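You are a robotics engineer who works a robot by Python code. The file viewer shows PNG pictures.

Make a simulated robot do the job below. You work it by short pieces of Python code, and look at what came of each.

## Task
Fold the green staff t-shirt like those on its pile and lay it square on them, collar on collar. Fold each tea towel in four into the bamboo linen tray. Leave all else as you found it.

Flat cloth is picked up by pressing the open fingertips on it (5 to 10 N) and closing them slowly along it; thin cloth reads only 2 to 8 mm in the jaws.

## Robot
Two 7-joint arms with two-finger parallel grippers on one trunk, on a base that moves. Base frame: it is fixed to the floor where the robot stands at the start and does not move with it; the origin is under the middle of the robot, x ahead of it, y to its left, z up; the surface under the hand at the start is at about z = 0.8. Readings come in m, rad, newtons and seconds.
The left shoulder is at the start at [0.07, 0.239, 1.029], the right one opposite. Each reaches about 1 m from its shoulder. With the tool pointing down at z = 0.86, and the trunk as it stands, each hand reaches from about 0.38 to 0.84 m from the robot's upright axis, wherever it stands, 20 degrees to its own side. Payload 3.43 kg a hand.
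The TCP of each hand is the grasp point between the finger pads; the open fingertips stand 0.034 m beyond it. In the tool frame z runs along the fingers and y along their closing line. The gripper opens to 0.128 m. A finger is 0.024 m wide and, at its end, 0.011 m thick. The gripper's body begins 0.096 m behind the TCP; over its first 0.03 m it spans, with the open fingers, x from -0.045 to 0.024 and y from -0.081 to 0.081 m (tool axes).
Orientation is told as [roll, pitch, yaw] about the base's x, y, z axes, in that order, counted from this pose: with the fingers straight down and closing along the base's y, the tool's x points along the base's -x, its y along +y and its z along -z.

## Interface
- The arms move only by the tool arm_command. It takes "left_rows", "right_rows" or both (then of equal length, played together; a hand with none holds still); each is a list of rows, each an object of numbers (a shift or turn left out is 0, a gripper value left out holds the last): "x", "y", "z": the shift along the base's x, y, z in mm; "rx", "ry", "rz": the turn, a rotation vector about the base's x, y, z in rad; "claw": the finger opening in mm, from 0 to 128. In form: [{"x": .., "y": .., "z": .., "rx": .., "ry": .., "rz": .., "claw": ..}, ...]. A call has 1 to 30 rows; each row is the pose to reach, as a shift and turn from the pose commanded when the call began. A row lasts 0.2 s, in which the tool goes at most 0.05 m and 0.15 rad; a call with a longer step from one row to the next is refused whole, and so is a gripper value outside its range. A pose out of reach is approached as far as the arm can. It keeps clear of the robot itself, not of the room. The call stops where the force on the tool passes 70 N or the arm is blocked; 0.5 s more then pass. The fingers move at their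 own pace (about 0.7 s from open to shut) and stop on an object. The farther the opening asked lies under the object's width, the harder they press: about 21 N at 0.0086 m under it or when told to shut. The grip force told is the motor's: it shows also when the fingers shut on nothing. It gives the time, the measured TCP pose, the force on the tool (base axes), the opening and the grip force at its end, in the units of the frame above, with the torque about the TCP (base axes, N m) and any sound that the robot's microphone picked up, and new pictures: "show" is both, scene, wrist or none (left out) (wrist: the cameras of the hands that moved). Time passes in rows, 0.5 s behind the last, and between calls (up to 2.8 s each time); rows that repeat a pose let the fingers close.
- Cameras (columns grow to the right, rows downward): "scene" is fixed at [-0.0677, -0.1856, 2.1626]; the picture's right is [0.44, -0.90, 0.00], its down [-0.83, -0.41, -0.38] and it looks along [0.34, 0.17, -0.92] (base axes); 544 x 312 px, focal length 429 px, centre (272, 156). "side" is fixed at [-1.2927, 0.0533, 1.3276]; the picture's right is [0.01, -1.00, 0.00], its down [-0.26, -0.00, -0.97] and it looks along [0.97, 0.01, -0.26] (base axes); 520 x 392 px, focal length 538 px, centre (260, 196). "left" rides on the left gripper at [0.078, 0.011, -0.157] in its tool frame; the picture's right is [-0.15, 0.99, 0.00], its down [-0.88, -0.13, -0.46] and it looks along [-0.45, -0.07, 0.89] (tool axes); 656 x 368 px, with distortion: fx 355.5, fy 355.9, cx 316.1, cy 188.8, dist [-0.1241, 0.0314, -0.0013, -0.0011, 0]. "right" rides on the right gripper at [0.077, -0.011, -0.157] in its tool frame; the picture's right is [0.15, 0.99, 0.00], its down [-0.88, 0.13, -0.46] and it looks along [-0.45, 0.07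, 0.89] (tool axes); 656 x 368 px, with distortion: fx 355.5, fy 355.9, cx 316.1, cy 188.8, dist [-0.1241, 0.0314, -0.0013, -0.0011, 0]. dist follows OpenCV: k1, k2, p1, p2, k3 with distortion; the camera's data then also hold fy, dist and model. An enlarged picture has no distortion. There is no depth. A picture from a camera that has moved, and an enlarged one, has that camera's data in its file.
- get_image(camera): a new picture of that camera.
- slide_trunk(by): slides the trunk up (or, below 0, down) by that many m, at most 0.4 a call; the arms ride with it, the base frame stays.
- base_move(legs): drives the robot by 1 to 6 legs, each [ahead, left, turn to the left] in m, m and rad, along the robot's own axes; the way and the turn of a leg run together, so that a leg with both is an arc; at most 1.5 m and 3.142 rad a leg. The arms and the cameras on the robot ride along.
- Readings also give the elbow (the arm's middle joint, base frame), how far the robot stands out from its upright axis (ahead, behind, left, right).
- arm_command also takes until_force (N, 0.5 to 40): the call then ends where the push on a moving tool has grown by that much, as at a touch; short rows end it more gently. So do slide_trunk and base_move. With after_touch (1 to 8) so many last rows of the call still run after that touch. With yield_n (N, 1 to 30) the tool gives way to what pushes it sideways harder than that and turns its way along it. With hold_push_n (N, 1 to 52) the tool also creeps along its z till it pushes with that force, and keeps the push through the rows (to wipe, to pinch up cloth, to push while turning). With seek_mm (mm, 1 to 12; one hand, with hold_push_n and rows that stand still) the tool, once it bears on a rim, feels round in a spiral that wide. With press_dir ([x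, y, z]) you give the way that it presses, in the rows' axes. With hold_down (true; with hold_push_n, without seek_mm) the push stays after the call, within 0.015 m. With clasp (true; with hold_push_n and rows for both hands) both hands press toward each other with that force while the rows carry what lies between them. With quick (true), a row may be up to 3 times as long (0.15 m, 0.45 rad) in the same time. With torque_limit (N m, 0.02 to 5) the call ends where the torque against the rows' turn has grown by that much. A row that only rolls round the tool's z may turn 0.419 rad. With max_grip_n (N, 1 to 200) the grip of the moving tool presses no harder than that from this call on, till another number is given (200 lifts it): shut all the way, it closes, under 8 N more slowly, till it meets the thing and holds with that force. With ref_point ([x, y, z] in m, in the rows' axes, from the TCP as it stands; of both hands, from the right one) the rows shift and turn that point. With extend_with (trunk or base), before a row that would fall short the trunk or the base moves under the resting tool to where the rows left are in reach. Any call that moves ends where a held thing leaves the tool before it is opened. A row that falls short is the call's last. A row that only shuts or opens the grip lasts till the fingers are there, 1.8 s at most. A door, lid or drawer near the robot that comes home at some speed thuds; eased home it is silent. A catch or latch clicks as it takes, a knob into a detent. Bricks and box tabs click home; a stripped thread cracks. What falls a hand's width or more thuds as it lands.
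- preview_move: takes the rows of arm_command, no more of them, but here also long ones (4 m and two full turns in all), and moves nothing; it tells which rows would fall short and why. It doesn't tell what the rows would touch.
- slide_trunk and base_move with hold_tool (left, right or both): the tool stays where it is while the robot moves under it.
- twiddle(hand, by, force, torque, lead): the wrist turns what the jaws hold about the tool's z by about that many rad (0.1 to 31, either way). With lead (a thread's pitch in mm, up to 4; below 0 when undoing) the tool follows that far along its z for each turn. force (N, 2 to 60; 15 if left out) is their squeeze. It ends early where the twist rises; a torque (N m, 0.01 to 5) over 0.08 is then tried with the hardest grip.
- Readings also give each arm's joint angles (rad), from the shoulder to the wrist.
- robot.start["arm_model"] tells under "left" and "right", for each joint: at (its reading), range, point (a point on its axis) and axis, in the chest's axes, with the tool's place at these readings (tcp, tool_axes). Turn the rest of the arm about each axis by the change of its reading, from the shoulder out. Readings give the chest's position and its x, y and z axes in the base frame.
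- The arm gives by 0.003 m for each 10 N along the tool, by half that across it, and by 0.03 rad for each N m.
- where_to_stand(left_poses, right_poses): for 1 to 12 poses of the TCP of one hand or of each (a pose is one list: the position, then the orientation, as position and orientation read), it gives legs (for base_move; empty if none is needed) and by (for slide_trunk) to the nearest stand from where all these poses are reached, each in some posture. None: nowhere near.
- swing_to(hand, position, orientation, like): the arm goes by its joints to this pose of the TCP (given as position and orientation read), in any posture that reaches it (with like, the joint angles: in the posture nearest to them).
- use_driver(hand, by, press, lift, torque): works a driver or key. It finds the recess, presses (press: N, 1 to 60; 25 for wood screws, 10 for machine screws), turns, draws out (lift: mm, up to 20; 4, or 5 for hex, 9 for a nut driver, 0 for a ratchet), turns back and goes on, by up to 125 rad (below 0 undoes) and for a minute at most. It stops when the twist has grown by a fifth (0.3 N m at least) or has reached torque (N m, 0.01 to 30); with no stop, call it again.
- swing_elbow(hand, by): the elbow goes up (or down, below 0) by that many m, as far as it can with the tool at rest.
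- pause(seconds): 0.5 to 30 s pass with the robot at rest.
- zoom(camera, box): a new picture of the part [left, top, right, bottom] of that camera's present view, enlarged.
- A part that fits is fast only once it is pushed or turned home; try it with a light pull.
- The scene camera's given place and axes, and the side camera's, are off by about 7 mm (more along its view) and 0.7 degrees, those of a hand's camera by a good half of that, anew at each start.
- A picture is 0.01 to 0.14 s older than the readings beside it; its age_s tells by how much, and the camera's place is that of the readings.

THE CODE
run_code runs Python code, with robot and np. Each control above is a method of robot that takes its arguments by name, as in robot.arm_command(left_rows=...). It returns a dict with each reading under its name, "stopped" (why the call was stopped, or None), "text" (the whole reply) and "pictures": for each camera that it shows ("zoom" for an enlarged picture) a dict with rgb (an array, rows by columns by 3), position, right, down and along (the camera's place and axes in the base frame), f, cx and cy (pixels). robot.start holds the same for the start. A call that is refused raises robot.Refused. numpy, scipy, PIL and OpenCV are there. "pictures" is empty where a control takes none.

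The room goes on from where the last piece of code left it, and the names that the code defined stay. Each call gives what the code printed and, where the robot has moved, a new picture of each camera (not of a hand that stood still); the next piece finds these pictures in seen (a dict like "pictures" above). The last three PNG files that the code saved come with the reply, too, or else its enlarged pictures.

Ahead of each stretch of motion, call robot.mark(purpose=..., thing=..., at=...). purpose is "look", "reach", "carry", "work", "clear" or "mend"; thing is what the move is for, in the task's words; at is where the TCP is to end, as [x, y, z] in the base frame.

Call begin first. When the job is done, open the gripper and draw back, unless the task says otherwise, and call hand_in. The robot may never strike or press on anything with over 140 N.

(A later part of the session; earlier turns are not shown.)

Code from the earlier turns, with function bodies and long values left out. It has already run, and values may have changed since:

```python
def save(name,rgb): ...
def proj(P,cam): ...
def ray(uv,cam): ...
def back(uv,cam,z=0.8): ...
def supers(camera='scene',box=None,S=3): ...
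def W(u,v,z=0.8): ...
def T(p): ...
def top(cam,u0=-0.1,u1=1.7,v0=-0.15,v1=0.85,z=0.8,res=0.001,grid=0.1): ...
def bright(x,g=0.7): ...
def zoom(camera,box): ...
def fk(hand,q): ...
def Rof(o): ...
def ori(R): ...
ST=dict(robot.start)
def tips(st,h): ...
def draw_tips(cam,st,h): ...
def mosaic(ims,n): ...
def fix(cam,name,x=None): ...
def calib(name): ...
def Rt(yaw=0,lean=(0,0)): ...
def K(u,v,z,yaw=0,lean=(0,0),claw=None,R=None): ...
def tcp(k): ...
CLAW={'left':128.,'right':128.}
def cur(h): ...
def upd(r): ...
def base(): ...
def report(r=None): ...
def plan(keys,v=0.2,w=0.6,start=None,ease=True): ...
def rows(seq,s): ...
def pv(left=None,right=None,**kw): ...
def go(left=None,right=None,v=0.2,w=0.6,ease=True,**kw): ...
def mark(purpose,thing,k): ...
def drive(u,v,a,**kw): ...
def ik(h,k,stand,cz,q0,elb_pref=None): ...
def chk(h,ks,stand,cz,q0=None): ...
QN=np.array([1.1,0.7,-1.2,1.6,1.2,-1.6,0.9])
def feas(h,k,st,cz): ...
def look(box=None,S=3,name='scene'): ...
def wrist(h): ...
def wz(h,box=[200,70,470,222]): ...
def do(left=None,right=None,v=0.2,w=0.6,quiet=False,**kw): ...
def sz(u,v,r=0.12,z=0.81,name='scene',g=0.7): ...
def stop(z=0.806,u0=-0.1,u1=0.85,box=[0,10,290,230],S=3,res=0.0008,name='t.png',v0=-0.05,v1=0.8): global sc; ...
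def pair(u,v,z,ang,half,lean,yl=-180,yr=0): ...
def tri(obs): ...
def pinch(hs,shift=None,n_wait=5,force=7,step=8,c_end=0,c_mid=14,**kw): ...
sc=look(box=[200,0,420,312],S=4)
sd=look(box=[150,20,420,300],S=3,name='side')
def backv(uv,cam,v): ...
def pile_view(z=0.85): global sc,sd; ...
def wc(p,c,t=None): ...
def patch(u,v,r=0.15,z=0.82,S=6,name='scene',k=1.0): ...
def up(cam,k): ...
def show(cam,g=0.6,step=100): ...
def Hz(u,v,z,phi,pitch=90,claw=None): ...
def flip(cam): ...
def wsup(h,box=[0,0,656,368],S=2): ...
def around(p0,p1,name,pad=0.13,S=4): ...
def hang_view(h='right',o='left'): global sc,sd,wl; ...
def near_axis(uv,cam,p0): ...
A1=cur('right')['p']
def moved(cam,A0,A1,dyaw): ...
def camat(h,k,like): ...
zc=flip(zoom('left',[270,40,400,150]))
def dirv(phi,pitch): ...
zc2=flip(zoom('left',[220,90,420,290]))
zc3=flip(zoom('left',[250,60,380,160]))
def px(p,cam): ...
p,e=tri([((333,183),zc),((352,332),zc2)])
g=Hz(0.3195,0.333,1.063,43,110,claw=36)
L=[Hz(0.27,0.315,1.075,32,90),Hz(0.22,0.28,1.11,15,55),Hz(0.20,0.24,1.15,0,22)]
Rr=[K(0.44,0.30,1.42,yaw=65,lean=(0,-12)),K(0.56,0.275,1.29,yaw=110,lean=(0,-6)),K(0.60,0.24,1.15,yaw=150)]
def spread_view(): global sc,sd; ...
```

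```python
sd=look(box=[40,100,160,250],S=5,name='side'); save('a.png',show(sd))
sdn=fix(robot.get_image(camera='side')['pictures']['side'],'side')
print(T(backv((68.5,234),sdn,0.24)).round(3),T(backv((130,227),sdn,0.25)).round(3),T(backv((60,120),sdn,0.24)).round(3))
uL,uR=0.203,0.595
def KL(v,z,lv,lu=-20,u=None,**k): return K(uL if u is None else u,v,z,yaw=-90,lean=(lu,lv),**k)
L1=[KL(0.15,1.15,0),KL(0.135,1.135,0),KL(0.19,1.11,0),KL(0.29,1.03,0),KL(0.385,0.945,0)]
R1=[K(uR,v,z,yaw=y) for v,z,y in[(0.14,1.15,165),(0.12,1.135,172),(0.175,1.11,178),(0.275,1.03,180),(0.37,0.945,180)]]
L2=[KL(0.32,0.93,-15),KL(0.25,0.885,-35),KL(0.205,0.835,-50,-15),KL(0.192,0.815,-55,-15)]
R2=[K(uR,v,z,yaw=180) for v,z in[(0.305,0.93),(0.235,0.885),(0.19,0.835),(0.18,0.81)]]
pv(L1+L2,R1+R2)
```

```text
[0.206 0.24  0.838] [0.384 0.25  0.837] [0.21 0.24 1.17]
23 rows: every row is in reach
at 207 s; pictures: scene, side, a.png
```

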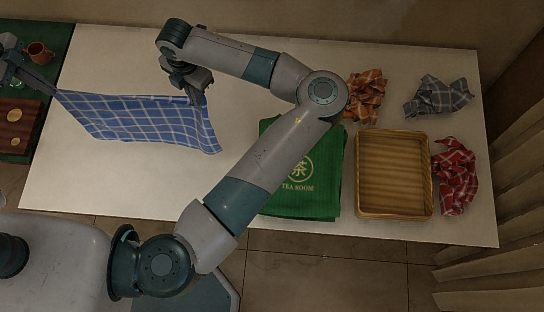

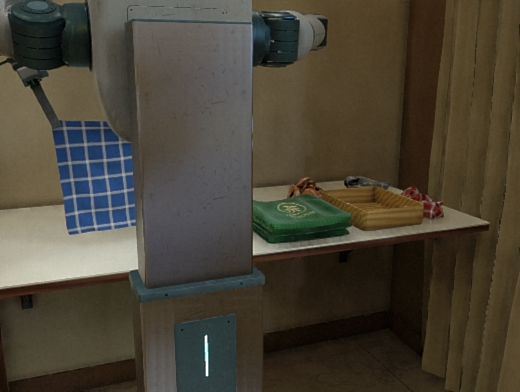

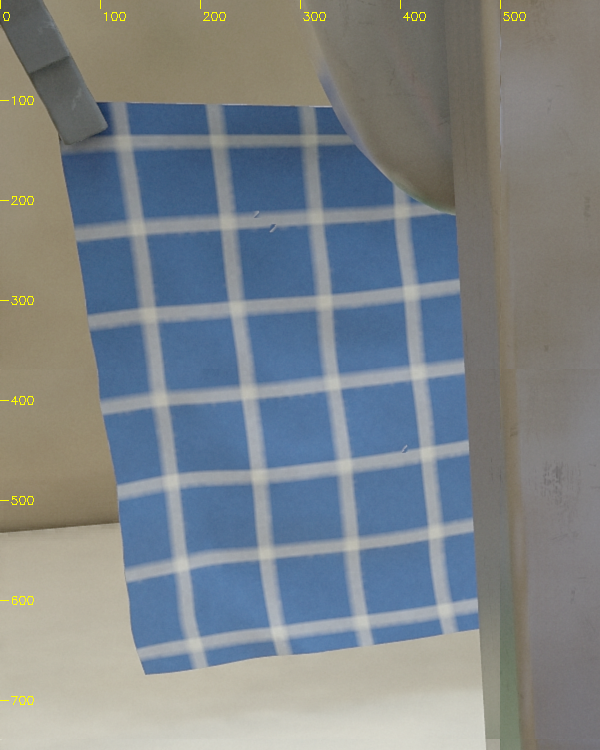

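```python
pth=[(0.16,1.14,165),(0.125,1.122,172),(0.155,1.103,178),(0.215,1.058,180),(0.29,0.995,180),(0.37,0.925,180)]
L1=[KL(v+0.012,z,0) for v,z,y in pth]; R1=[K(uR,v-0.008,z,yaw=y) for v,z,y in pth]
mark('work','blue tea towel',L1[-1])
do(L1,R1,v=0.16)
def tview(z=0.802,u0=0.05,u1=0.75,v0=0.0,v1=0.55,res=0.0005,name='t.png'):
    global sc
    sc=around(W(u0+0.1,v1-0.1),W(u1-0.1,v0+0.1),'scene',pad=0.17,S=5); save(name,top(sc,u0,u1,v0,v1,res=res,grid=0.05,z=z))
tview()
```

```text
15 rows: every row is in reach
  > left joints allow a turn about the tool's z of: [5.061, -1.222]
  > right joints allow a turn about the tool's z of: [5.236, -0.698]
left tip [0.2017 0.3821 0.9249] zdir [ 0.34 -0.   -0.94] ydir [ 0.  1. -0.] gap 0.002 grip 20.6 F [ 0.4  0.3 -1. ] elb [-0.05  0.13  1.35] q [ 1.52  0.64 -2.07  1.35 -1.13  0.85  2.05]
right tip [0.5955 0.3639 0.9256] zdir [ 0.  0. -1.] ydir [ 1.   -0.01 -0.  ] gap 0.0022 grip 21.3 F [-6.1 -2.   0.4] elb [0.84 0.15 1.29] q [ 1.36  0.52 -1.72  1.45  1.4  -1.3  -2.16]
base [ 0.419 -0.301 -0.186] chest z 1.3787 t 211.2
at 211 s; pictures: scene, right, left, side, t.png
```

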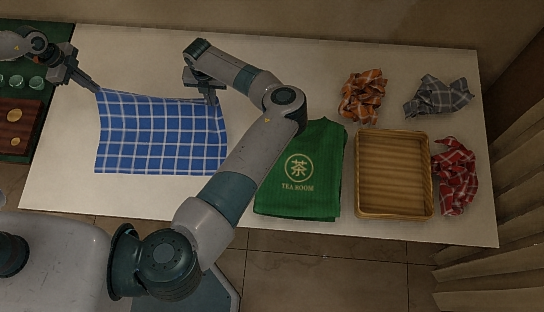

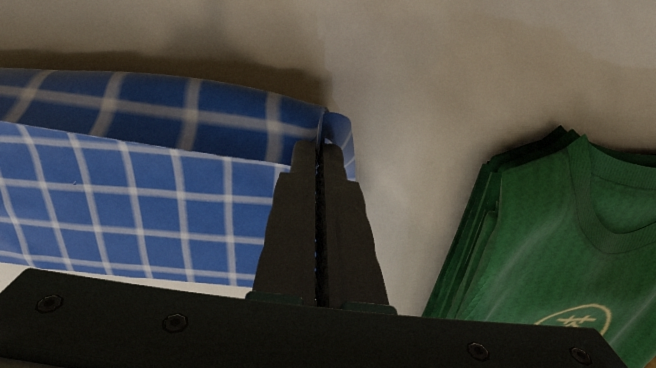

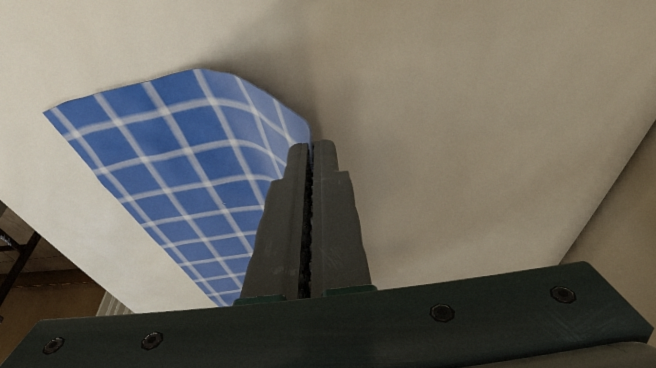

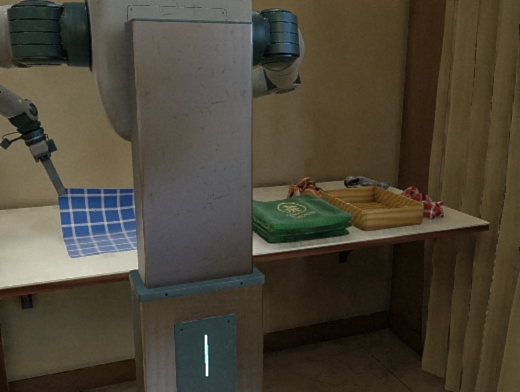

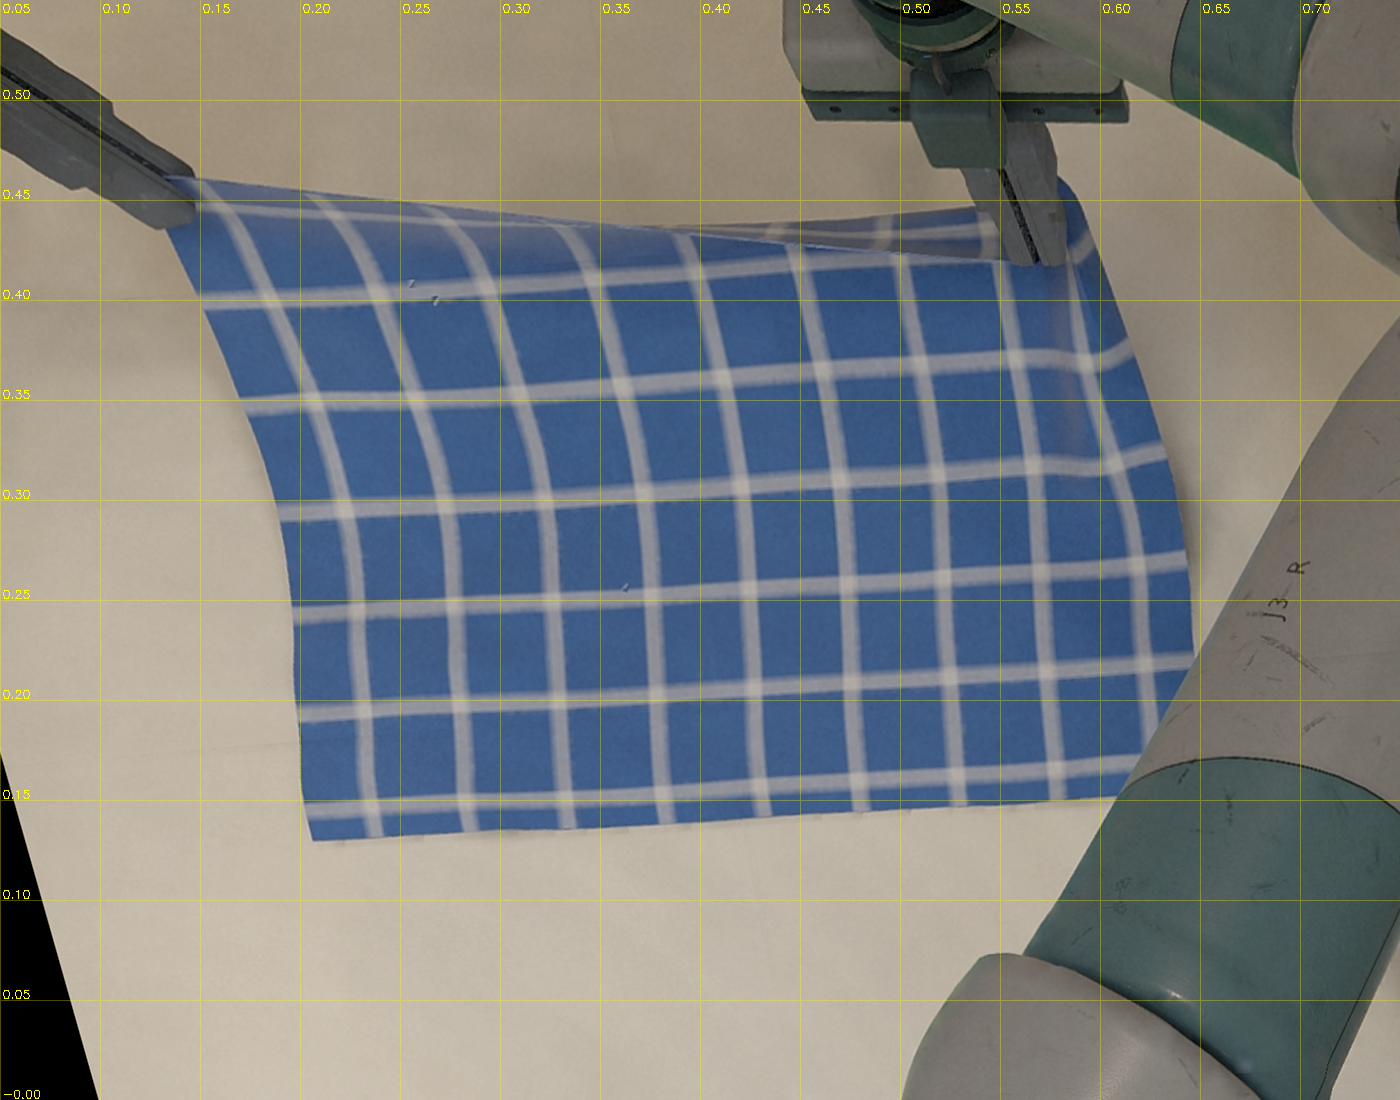

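```python
L2=[KL(0.31,0.932,-12,u=0.206),KL(0.235,0.897,-30,-18,u=0.212),KL(0.175,0.842,-47,-15,u=0.216),KL(0.15,0.813,-55,-14,u=0.218)]
R2=[K(u,v,z,yaw=y) for u,v,z,y in[(0.598,0.315,0.932,181),(0.603,0.245,0.897,182),(0.607,0.19,0.84,183),(0.61,0.165,0.807,183)]]
mark('work','blue tea towel',L2[-1])
do(L2,R2,v=0.14); tview(); save('b.png',mosaic([wz('left',[140,0,520,214]),wz('right',[140,0,520,214])],2))
```

```text
12 rows: every row is in reach
  > left joints allow a turn about the tool's z of: [4.538, -0.698]
  > right joints allow a turn about the tool's z of: [5.76, -1.571]
left tip [0.2185 0.1497 0.8137] zdir [ 0.21  0.81 -0.54] ydir [-0.11  0.57  0.81] gap 0.002 grip 20.9 F [-1.8  1.7  1.2] elb [ 0.14 -0.41  0.99] q [-0.51  0.09 -0.02  2.09 -2.8   0.61  1.49]
right tip [0.6104 0.166  0.8089] zdir [-0.    0.01 -1.  ] ydir [1.   0.06 0.  ] gap 0.0022 grip 20.9 F [-6.4  0.3  7. ] elb [0.91 0.08 1.22] q [ 1.14  0.68 -1.87  1.93  1.01 -1.18 -1.79]
base [ 0.419 -0.301 -0.186] chest z 1.3783 t 216.8
at 217 s; pictures: scene, right, left, side, t.png, b.png
```

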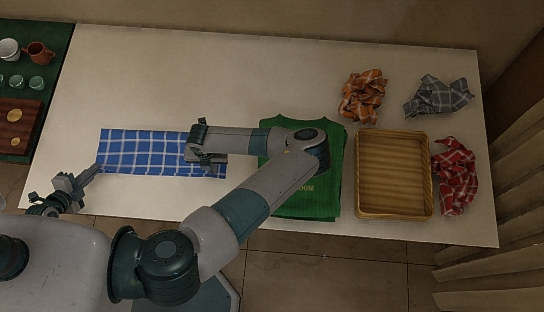

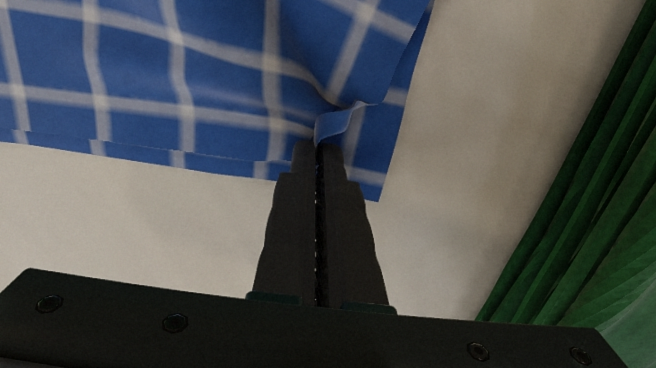

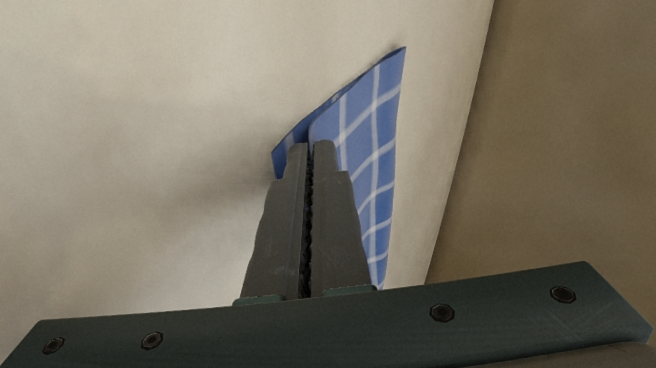

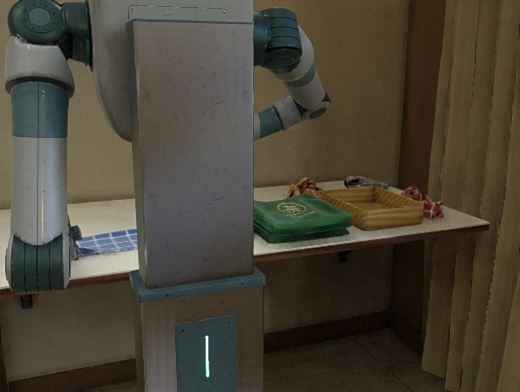

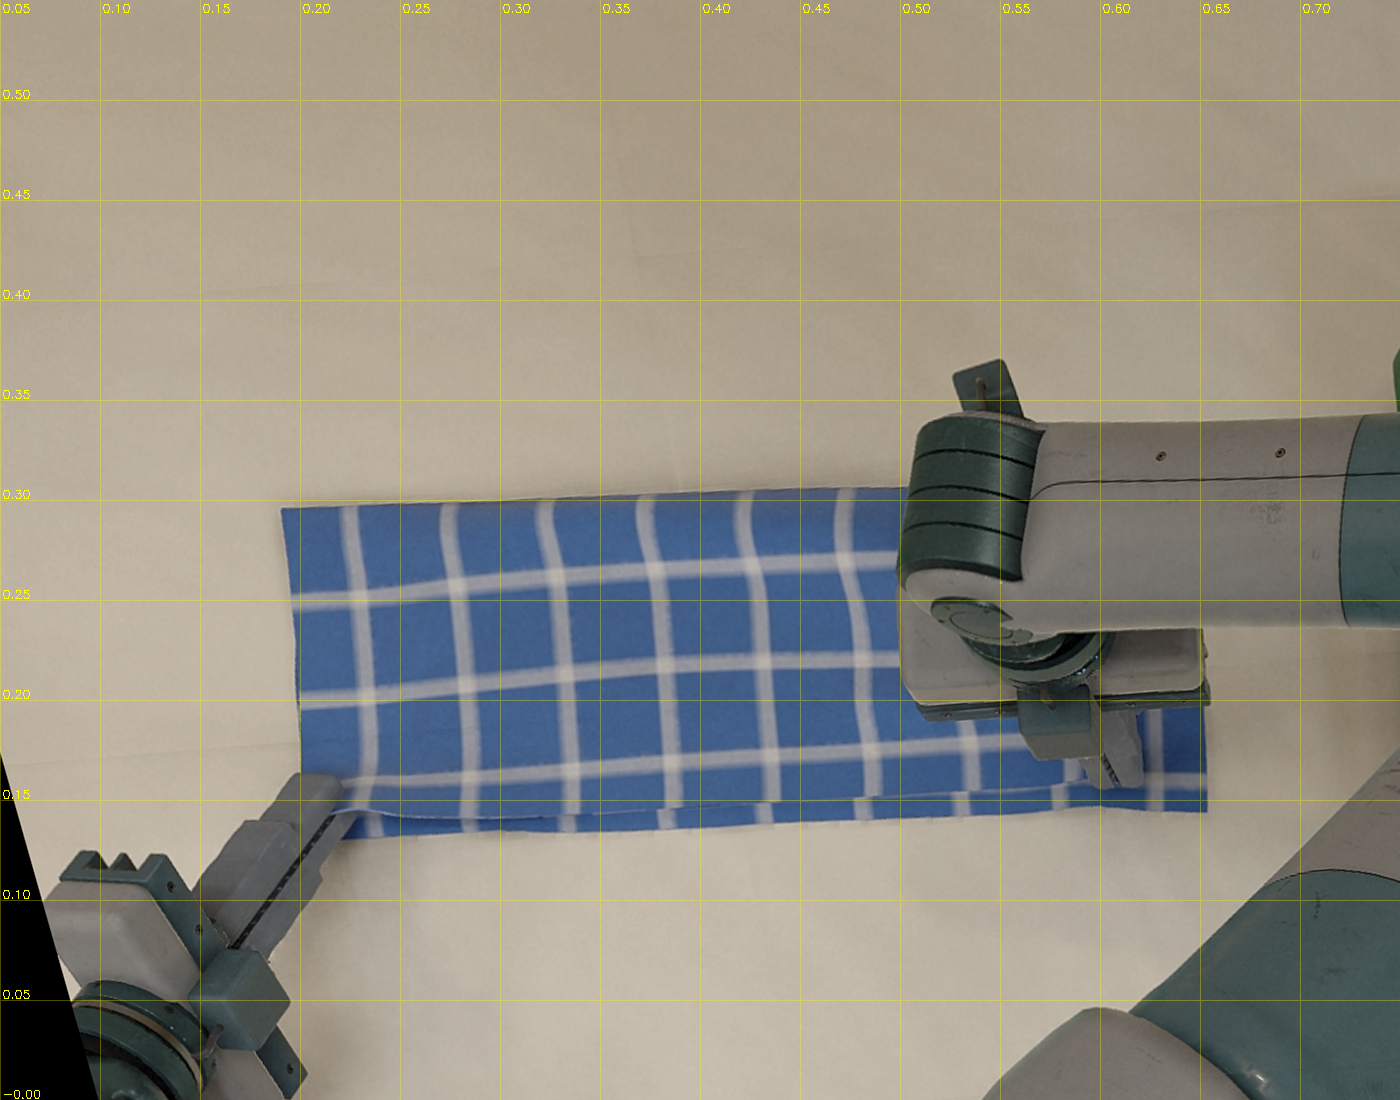

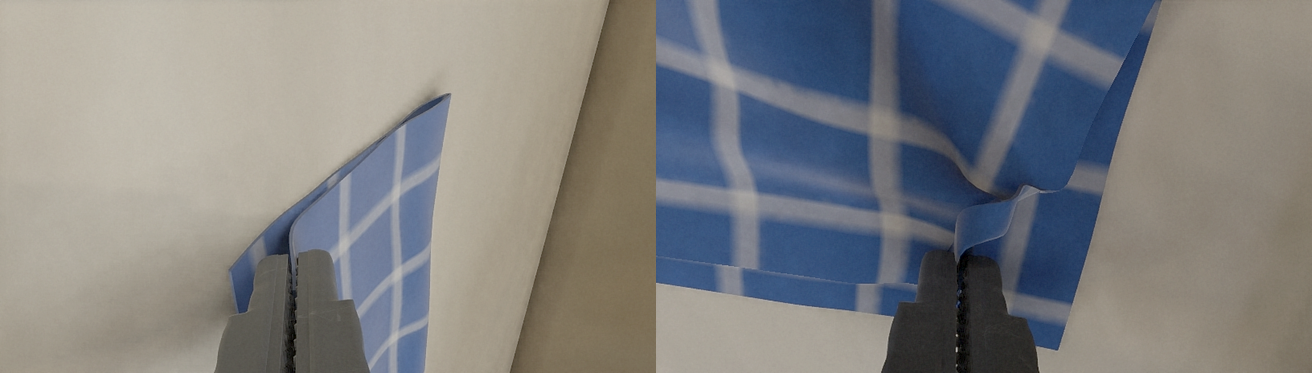

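```python
L=[KL(0.144,0.814,-55,-14,u=0.218),KL(0.143,0.817,-55,-14,u=0.218,claw=14)|{'t':0.4},KL(0.118,0.833,-52,-14,u=0.212,claw=16),KL(0.125,0.90,-35,-14,u=0.21,claw=40)]
Rr=[K(0.611,0.16,0.812,yaw=183),K(0.622,0.16,0.813,yaw=183,claw=26)|{'t':0.4},K(0.632,0.16,0.83,yaw=183,claw=44),K(0.62,0.17,0.90,yaw=170,claw=44)]
mark('clear','blue tea towel',L[-1])
do(L,Rr,v=0.1); tview(); save('b.png',mosaic([wz('left',[140,0,520,214]),wz('right',[140,0,520,214])],2))
```

```text
9 rows: every row is in reach
  > left joints allow a turn about the tool's z of: [5.236, -0.349]
  > right joints allow a turn about the tool's z of: [5.061, -1.571]
left tip [0.2095 0.1249 0.8996] zdir [ 0.23  0.57 -0.79] ydir [-0.07  0.82  0.57] gap 0.0404 grip 0.0 F [-1.5  0.4 -0.7] elb [ 0.17 -0.33  0.96] q [-0.31  0.01  0.12  2.45 -2.82  1.53  1.57]
right tip [0.6191 0.168  0.8973] zdir [-0.   -0.01 -1.  ] ydir [ 0.98 -0.17  0.  ] gap 0.0444 grip 0.1 F [-5.4 -1.5  0.6] elb [0.93 0.08 1.27] q [ 1.24  0.76 -1.78  2.07  1.15 -1.32 -1.57]
base [ 0.419 -0.301 -0.186] chest z 1.3788 t 220.1
at 220 s; pictures: scene, right, left, side, t.png, b.png
```

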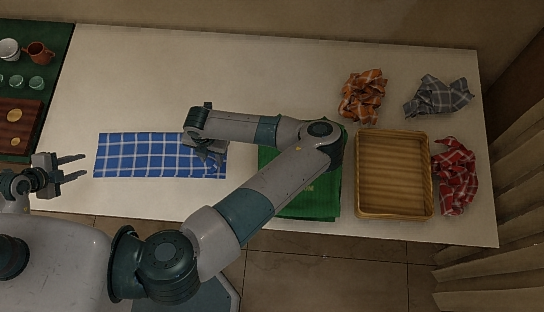

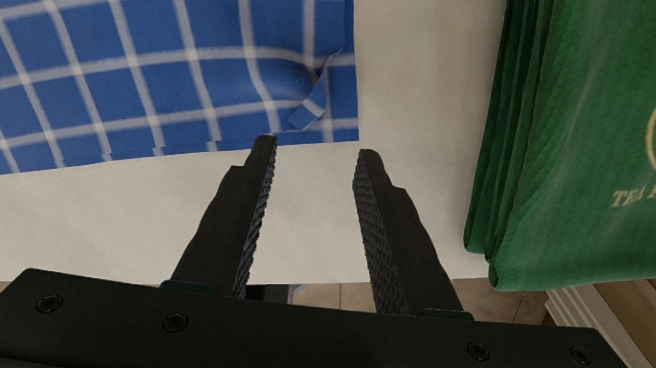

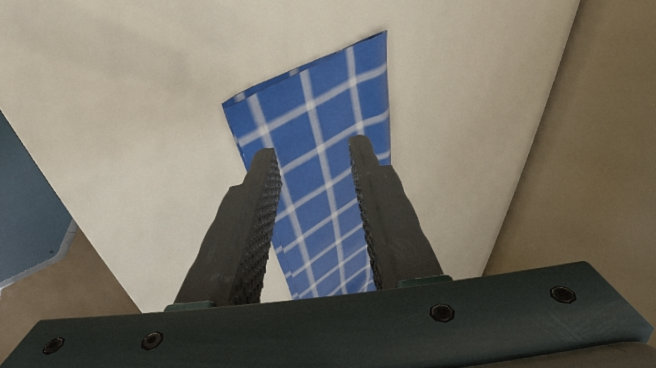

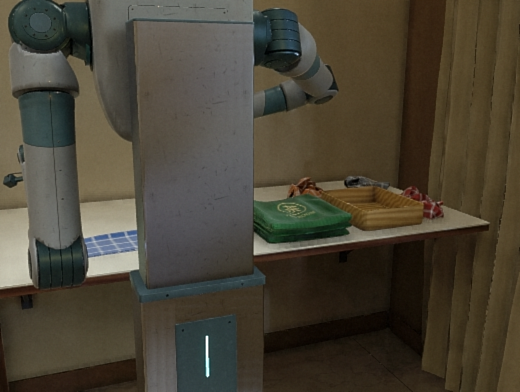

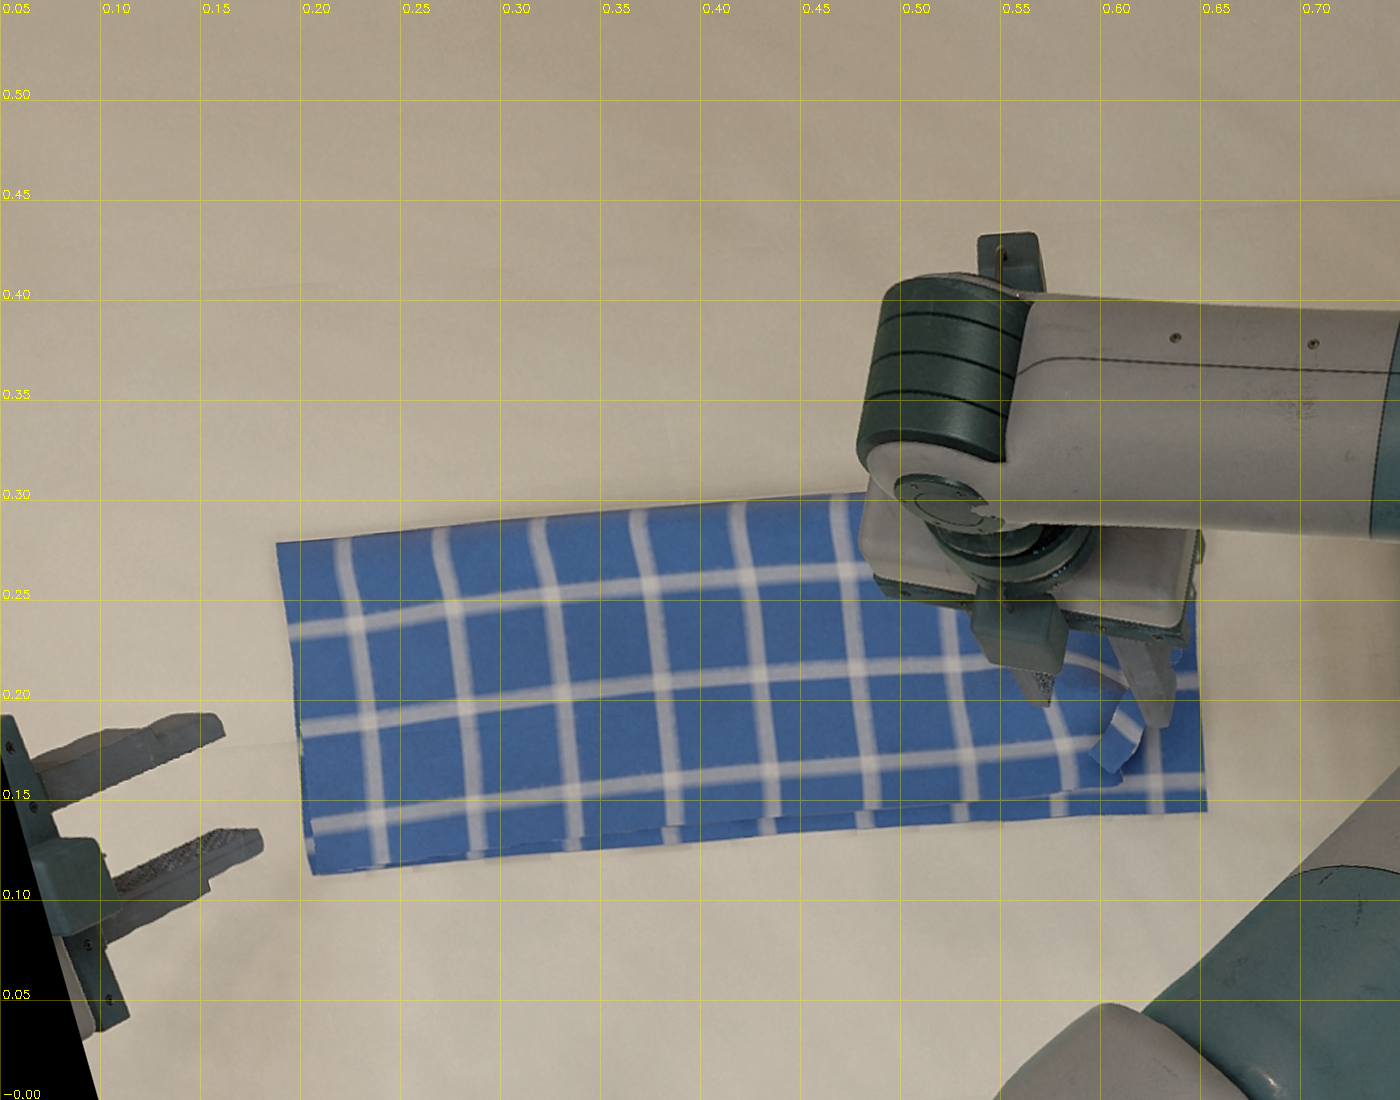

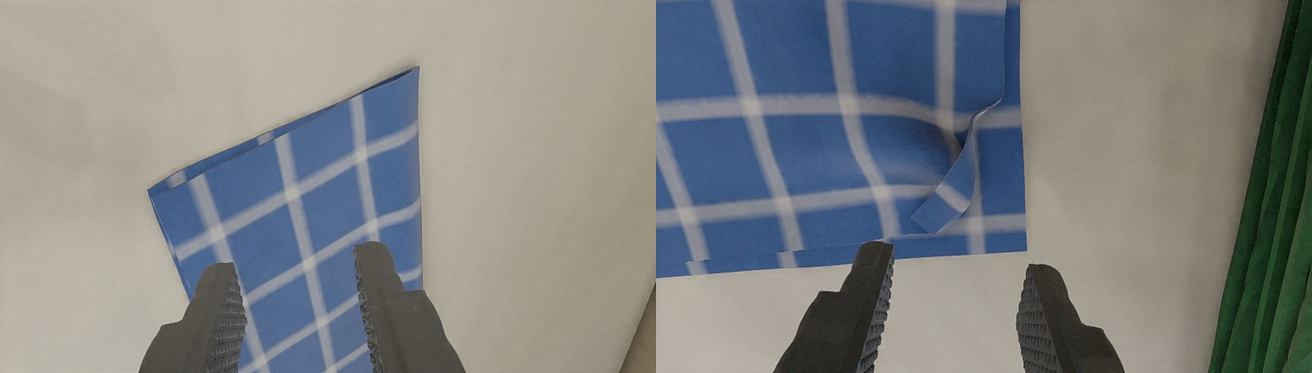

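```python
pre=K(0.36,0.15,0.96,yaw=4)
q,ep,er,el=ik('left',pre,base(),1.378,QN); print(q.round(2),ep,el.round(2))
gL=K(0.428,0.154,0.808,yaw=4,claw=44); gR=K(0.418,0.277,0.808,yaw=184,claw=44)
mark('reach','blue tea towel',gL)
def swing(h,k,q0=QN):
    q,ep,er,el=ik(h,k,base(),ST['chest position'][2],q0)
    return upd(robot.swing_to(hand=h,position=[float(a) for a in tcp(k)],orientation=[float(a) for a in ori(k['R'])],like=[float(a) for a in q]))
report(swing('left',pre))
pv([K(0.42,0.15,0.86,yaw=4,claw=44),gL],[K(0.45,0.28,0.87,yaw=182,claw=44),gR])
```

```text
[ 0.97  0.43 -1.29  2.09  1.09 -1.83  1.59] 3.678294504956856e-06 [0.03 0.1  1.16]
left tip [0.3599 0.1501 0.9597] zdir [ 0. -0. -1.] ydir [-1.   -0.07 -0.  ] gap 0.0404 grip 0.2 F [-0.2  0.7  0.1] elb [0.03 0.11 1.16] q [ 0.98  0.43 -1.31  2.11  1.1  -1.82  1.62]
right tip [0.619  0.1679 0.8972] zdir [-0.   -0.01 -1.  ] ydir [ 0.98 -0.17  0.  ] gap 0.0444 grip 0.0 F [-5.6 -1.6  0.5] elb [0.93 0.08 1.27] q [ 1.24  0.76 -1.78  2.08  1.14 -1.32 -1.57]
base [ 0.419 -0.301 -0.186] chest z 1.3791 t 226.9
10 rows: every row is in reach
at 227 s; pictures: scene, left, side
```

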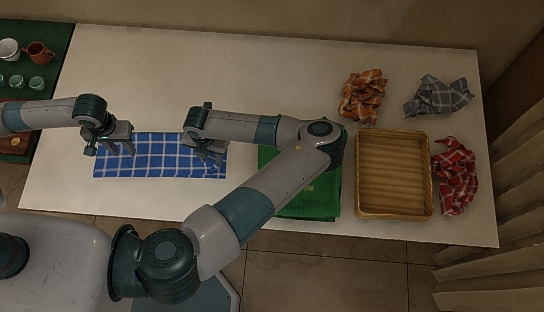

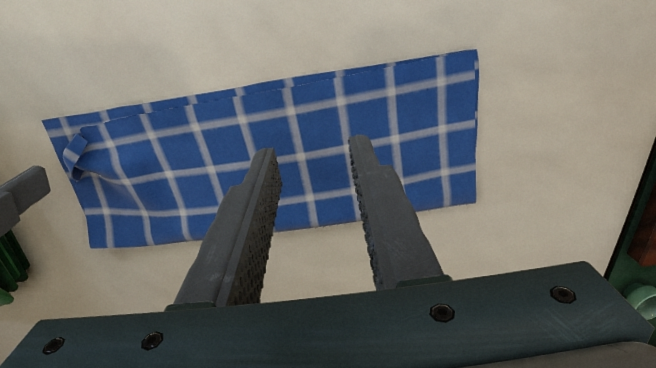

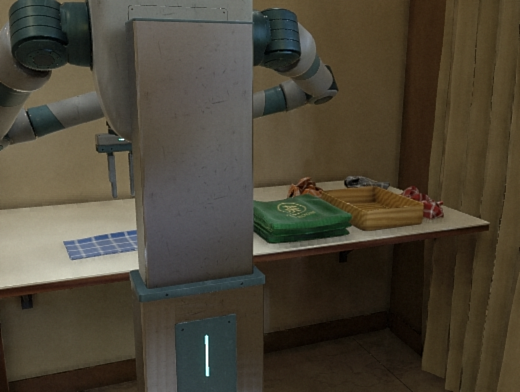

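```python
wl=seen['left']; C={n:T(back(uv,wl,0.802)) for n,uv in dict(nr=(42,120),nl=(477,49),fl=(475,202),fr=(90,248)).items()}
print({k:v.round(3) for k,v in C.items()})
mn=(C['nr']+C['nl'])/2; mf=(C['fr']+C['fl'])/2; print(mn,mf)
un=(mn[0]+0.43)/2; uf=(mf[0]+0.416)/2; print(un,uf)
gL=K(un-0.002,0.156,0.807,yaw=4,claw=44); gR=K(uf+0.002,0.279,0.807,yaw=184,claw=44)
mark('reach','blue tea towel',gL)
do([K(0.42,0.152,0.86,yaw=4,claw=44),gL],[K(0.44,0.285,0.86,yaw=183,claw=44),gR],v=0.18)
r=pinch(['left','right'],n_wait=4,force=6); report(r)
save('b.png',mosaic([wz('left',[140,0,520,214]),wz('right',[140,0,520,214])],2))
```

```text
{'nr': array([0.654, 0.144, 0.802]), 'nl': array([0.204, 0.112, 0.802]), 'fl': array([0.187, 0.28 , 0.802]), 'fr': array([0.662, 0.311, 0.802])}
[0.42903168 0.12789411 0.802     ] [0.42426591 0.29537643 0.802     ]
0.42951583868991483 0.4201329543317919
10 rows: every row is in reach
  > left joints allow a turn about the tool's z of: [2.618, -2.269]
  > right joints allow a turn about the tool's z of: [2.967, -1.047]
left tip [0.4274 0.1555 0.8066] zdir [-0. -0. -1.] ydir [-1.   -0.07  0.  ] gap 0.0434 grip 0.0 F [-0.7  0.5  0.3] elb [0.1  0.1  1.12] q [ 0.89  0.27 -1.56  1.75  0.9  -1.52  1.56]
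right tip [0.4213 0.2794 0.8077] zdir [-0.  0. -1.] ydir [ 1.    0.07 -0.  ] gap 0.0444 grip 0.1 F [-5.5 -1.7  1.1] elb [0.72 0.16 1.2 ] q [ 1.17  0.2  -1.78  1.39  1.2  -1.22 -1.92]
base [ 0.419 -0.301 -0.186] chest z 1.3787 t 229.3
  > left joints allow a turn about the tool's z of: [2.618, -2.269]
  > right joints allow a turn about the tool's z of: [2.967, -1.047]
left tip [0.4276 0.1565 0.8026] zdir [-0.  0. -1.] ydir [-1.   -0.07  0.  ] gap 0.0054 grip 2.3 F [0.5 0.2 6. ] elb [0.1  0.1  1.11] q [ 0.88  0.28 -1.56  1.74  0.88 -1.52  1.55]
right tip [0.4213 0.2789 0.8024] zdir [-0.  0. -1.] ydir [ 1.    0.07 -0.  ] gap 0.0083 grip 19.3 F [-5.  -2.   7.3] elb [0.71 0.16 1.2 ] q [ 1.16  0.2  -1.78  1.37  1.2  -1.22 -1.93]
base [ 0.419 -0.301 -0.186] chest z 1.3787 t 236.8
at 237 s; pictures: scene, right, left, side, b.png
```

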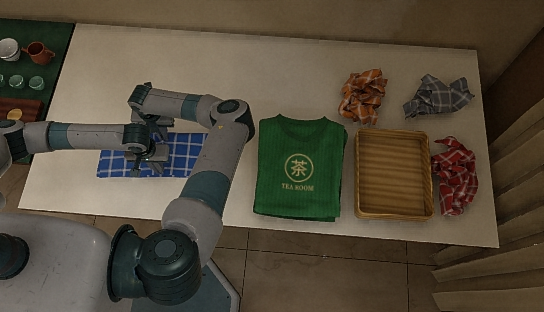

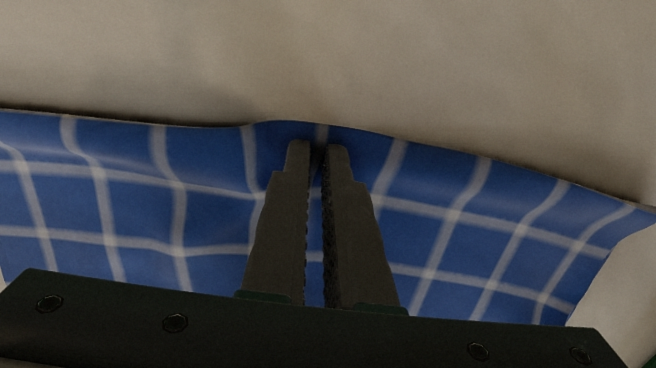

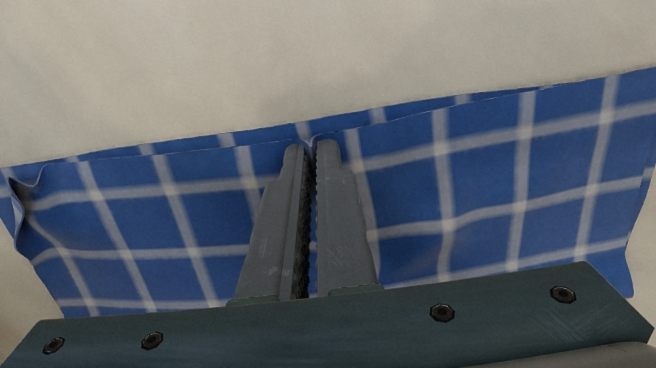

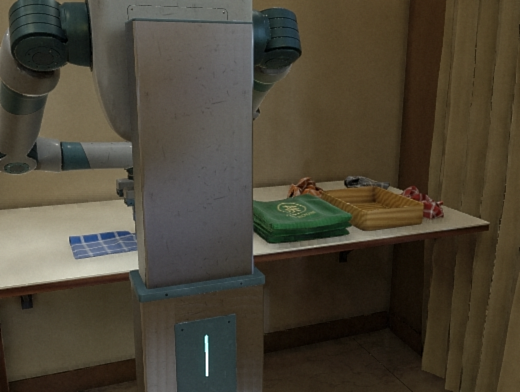

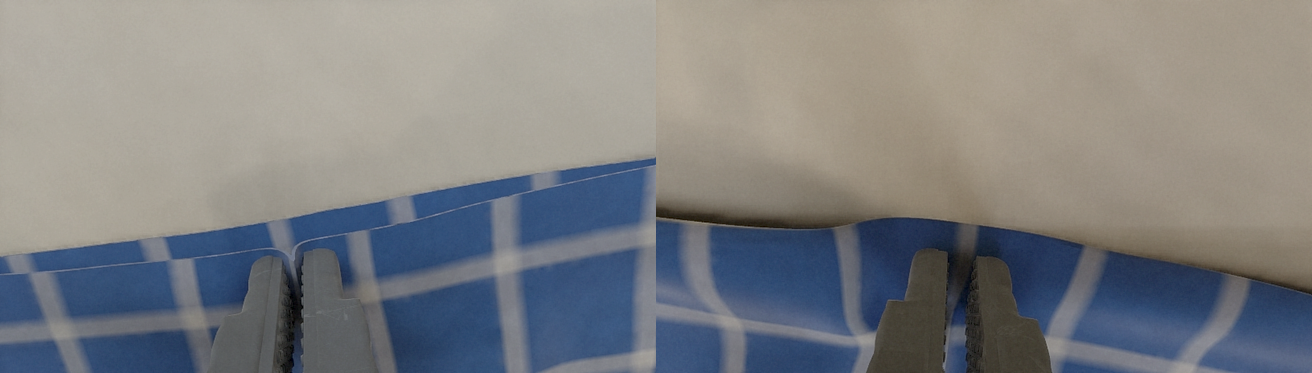

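```python
mark('mend','blue tea towel',K(0.428,0.143,0.802,yaw=4))
rr=[dict(claw=c) for c in(16.,26.,36.,44.)]
r=upd(robot.arm_command(left_rows=rr,right_rows=rr)); CLAW.update(left=44.,right=44.)
gL=K(0.4285,0.1435,0.809,yaw=4,lean=(0,-3),claw=96); gR=K(0.421,0.283,0.809,yaw=184,claw=96)
do([K(0.428,0.155,0.812,yaw=4,claw=44)|{'t':0.2},gL|{'t':0.4}],[K(0.421,0.279,0.812,yaw=184,claw=44),gR],v=0.08,ease=False)
save('b.png',mosaic([wz('left',[100,0,560,258]),wz('right',[100,0,560,258])],2))
```

```text
5 rows: every row is in reach
  > left joints allow a turn about the tool's z of: [5.236, -2.269]
  > right joints allow a turn about the tool's z of: [5.585, -1.047]
left tip [0.4278 0.1427 0.8059] zdir [-0.    0.04 -1.  ] ydir [-1.   -0.07 -0.  ] gap 0.0958 grip 0.0 F [-0.5  0.6  0.2] elb [0.09 0.09 1.11] q [ 0.87  0.28 -1.57  1.81  0.82 -1.55  1.62]
right tip [0.4212 0.2834 0.8056] zdir [-0.  0. -1.] ydir [1.   0.07 0.  ] gap 0.0962 grip 0.1 F [-5.7 -2.2  1.2] elb [0.71 0.16 1.2 ] q [ 1.16  0.2  -1.78  1.37  1.21 -1.22 -1.93]
base [ 0.419 -0.301 -0.186] chest z 1.3787 t 241.1
at 241 s; pictures: scene, right, left, side, b.png
```

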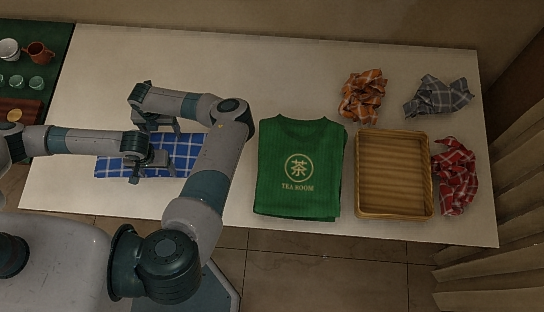

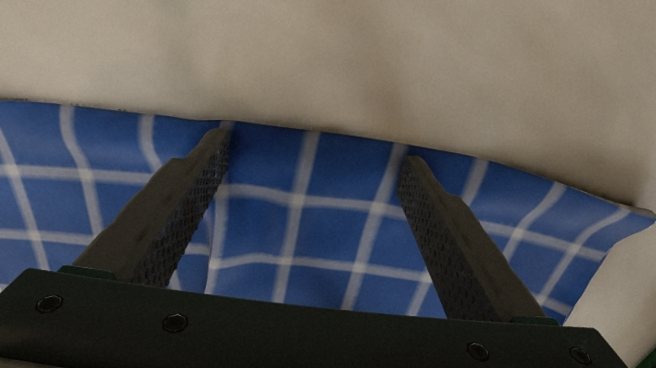

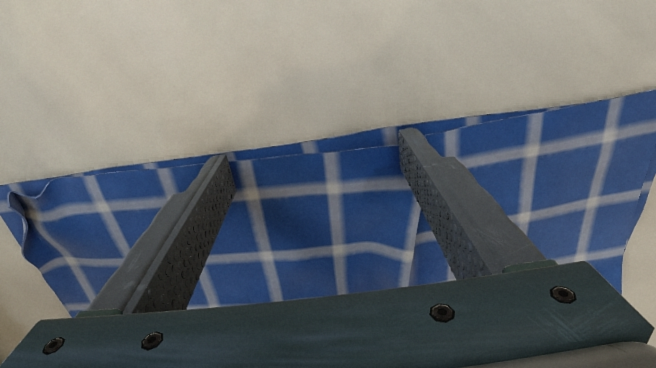

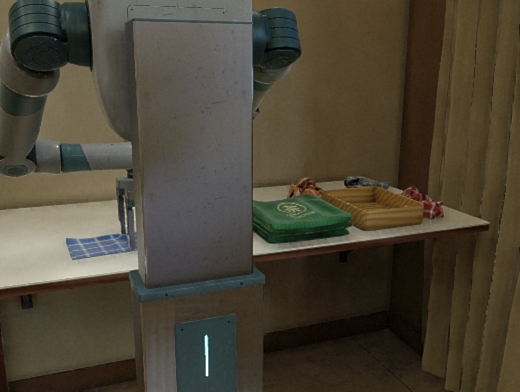

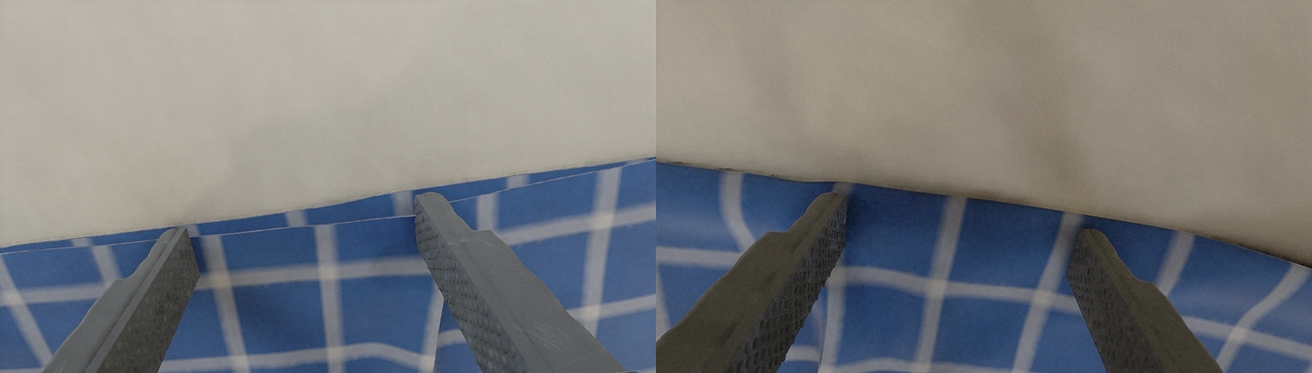

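```python
mark('work','blue tea towel',K(0.428,0.143,0.802,yaw=4))
rr=[dict(claw=float(c)) for c in [96]*3+[88,80,72,64,56,48]]
r=upd(robot.arm_command(left_rows=rr,right_rows=rr,hold_push_n=8)); CLAW.update(left=48.,right=48.); report(r)
save('b.png',mosaic([wz('left',[100,0,560,258]),wz('right',[100,0,560,258])],2))
```

```text
> left joints allow a turn about the tool's z of: [5.236, -2.269]
  > right joints allow a turn about the tool's z of: [5.585, -1.047]
left tip [0.4274 0.1434 0.8033] zdir [-0.01  0.05 -1.  ] ydir [-1.   -0.07  0.  ] gap 0.0473 grip 1.6 F [-2.7  1.4  7.5] elb [0.09 0.09 1.11] q [ 0.87  0.28 -1.57  1.81  0.81 -1.54  1.61]
right tip [0.4211 0.2836 0.8023] zdir [-0.    0.01 -1.  ] ydir [1.   0.07 0.  ] gap 0.0463 grip 0.6 F [-5.2 -2.4  7.8] elb [0.71 0.16 1.2 ] q [ 1.16  0.19 -1.78  1.36  1.2  -1.22 -1.94]
base [ 0.419 -0.301 -0.186] chest z 1.3787 t 244.0
at 244 s; pictures: scene, right, left, side, b.png
```

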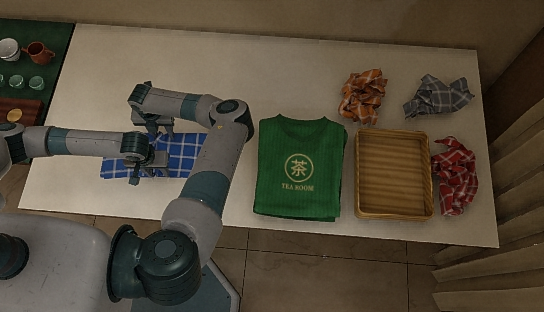

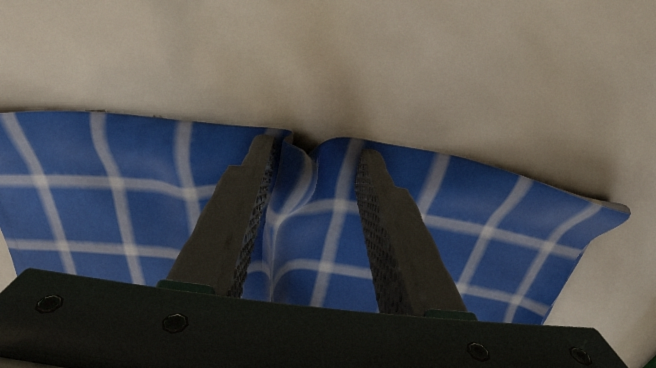

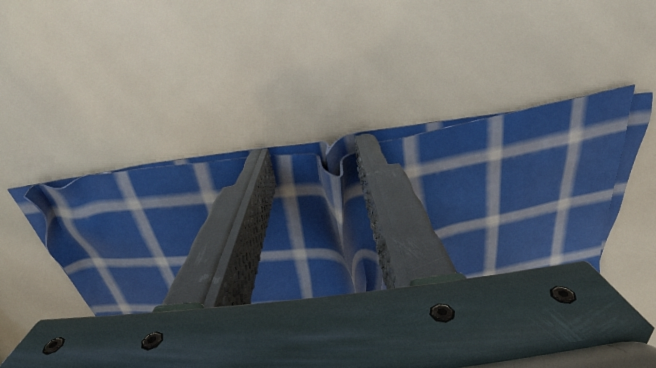

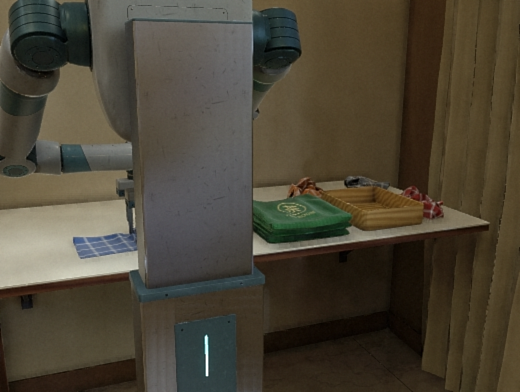

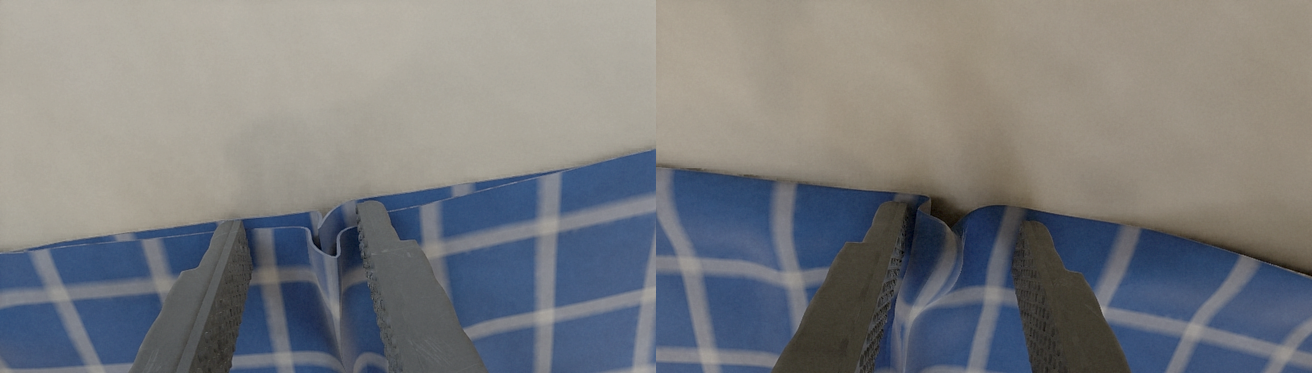

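```python
rr=[dict(claw=float(c)) for c in [40,32,24,16,0]]
r=upd(robot.arm_command(left_rows=rr,right_rows=rr,hold_push_n=6)); CLAW.update(left=0.,right=0.); report(r)
def pair2(u,v,z,ang,half,lean=(0,0)):
    """right hand far at ang=0, cameras outward"""
    a=np.radians(ang); d=np.array([-np.sin(a),np.cos(a)])*half
    return K(u-d[0],v-d[1],z,yaw=ang,lean=lean),K(u+d[0],v+d[1],z,yaw=180+ang,lean=lean)
Hh=0.0702
seq=[pair2(0.4243,0.2135,0.85,3,Hh),pair2(0.424,0.22,1.0,3,Hh),pair2(0.422,0.235,1.07,-15,Hh,(0,-5)),pair2(0.42,0.26,1.10,-90,Hh,(0,-10))]
mark('carry','blue tea towel',K(1.135,0.11,0.83))
do([s[0] for s in seq],[s[1] for s in seq],v=0.16,w=0.6)
spread_view()
```

```text
> left joints allow a turn about the tool's z of: [5.236, -2.269]
  > right joints allow a turn about the tool's z of: [5.585, -1.047]
left tip [0.4274 0.1439 0.8038] zdir [-0.01  0.05 -1.  ] ydir [-1.   -0.07  0.  ] gap 0.0119 grip 20.7 F [-1.2  0.7  5.5] elb [0.1  0.09 1.11] q [ 0.86  0.28 -1.57  1.8   0.81 -1.55  1.61]
right tip [0.4209 0.2836 0.8024] zdir [-0.  0. -1.] ydir [ 1.    0.07 -0.  ] gap 0.0074 grip 5.2 F [-4.7 -2.2  5.9] elb [0.71 0.16 1.2 ] q [ 1.16  0.19 -1.78  1.35  1.21 -1.22 -1.94]
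base [ 0.419 -0.301 -0.186] chest z 1.3787 t 250.1
21 rows: every row is in reach
  > left joints allow a turn about the tool's z of: [2.967, -3.142]
  > right joints allow a turn about the tool's z of: [3.142, -2.967]
left tip [0.3499 0.2599 1.0983] zdir [-0.01  0.17 -0.99] ydir [-0.    0.99  0.17] gap 0.0114 grip 18.9 F [-1.2  0.  -1. ] elb [0.02 0.17 1.36] q [ 1.52  0.47 -1.54  2.01  1.36 -1.6  -0.03]
right tip [0.4909 0.2601 1.0981] zdir [ 0.    0.17 -0.99] ydir [-0.   -0.99 -0.17] gap 0.0042 grip 20.9 F [-3.8 -1.4  0.2] elb [0.82 0.16 1.35] q [ 1.48  0.47 -1.49  2.01  1.34 -1.63 -0.05]
base [ 0.419 -0.301 -0.186] chest z 1.3782 t 254.8
at 256 s; pictures: scene, right, left, side, a.png, b.png
```

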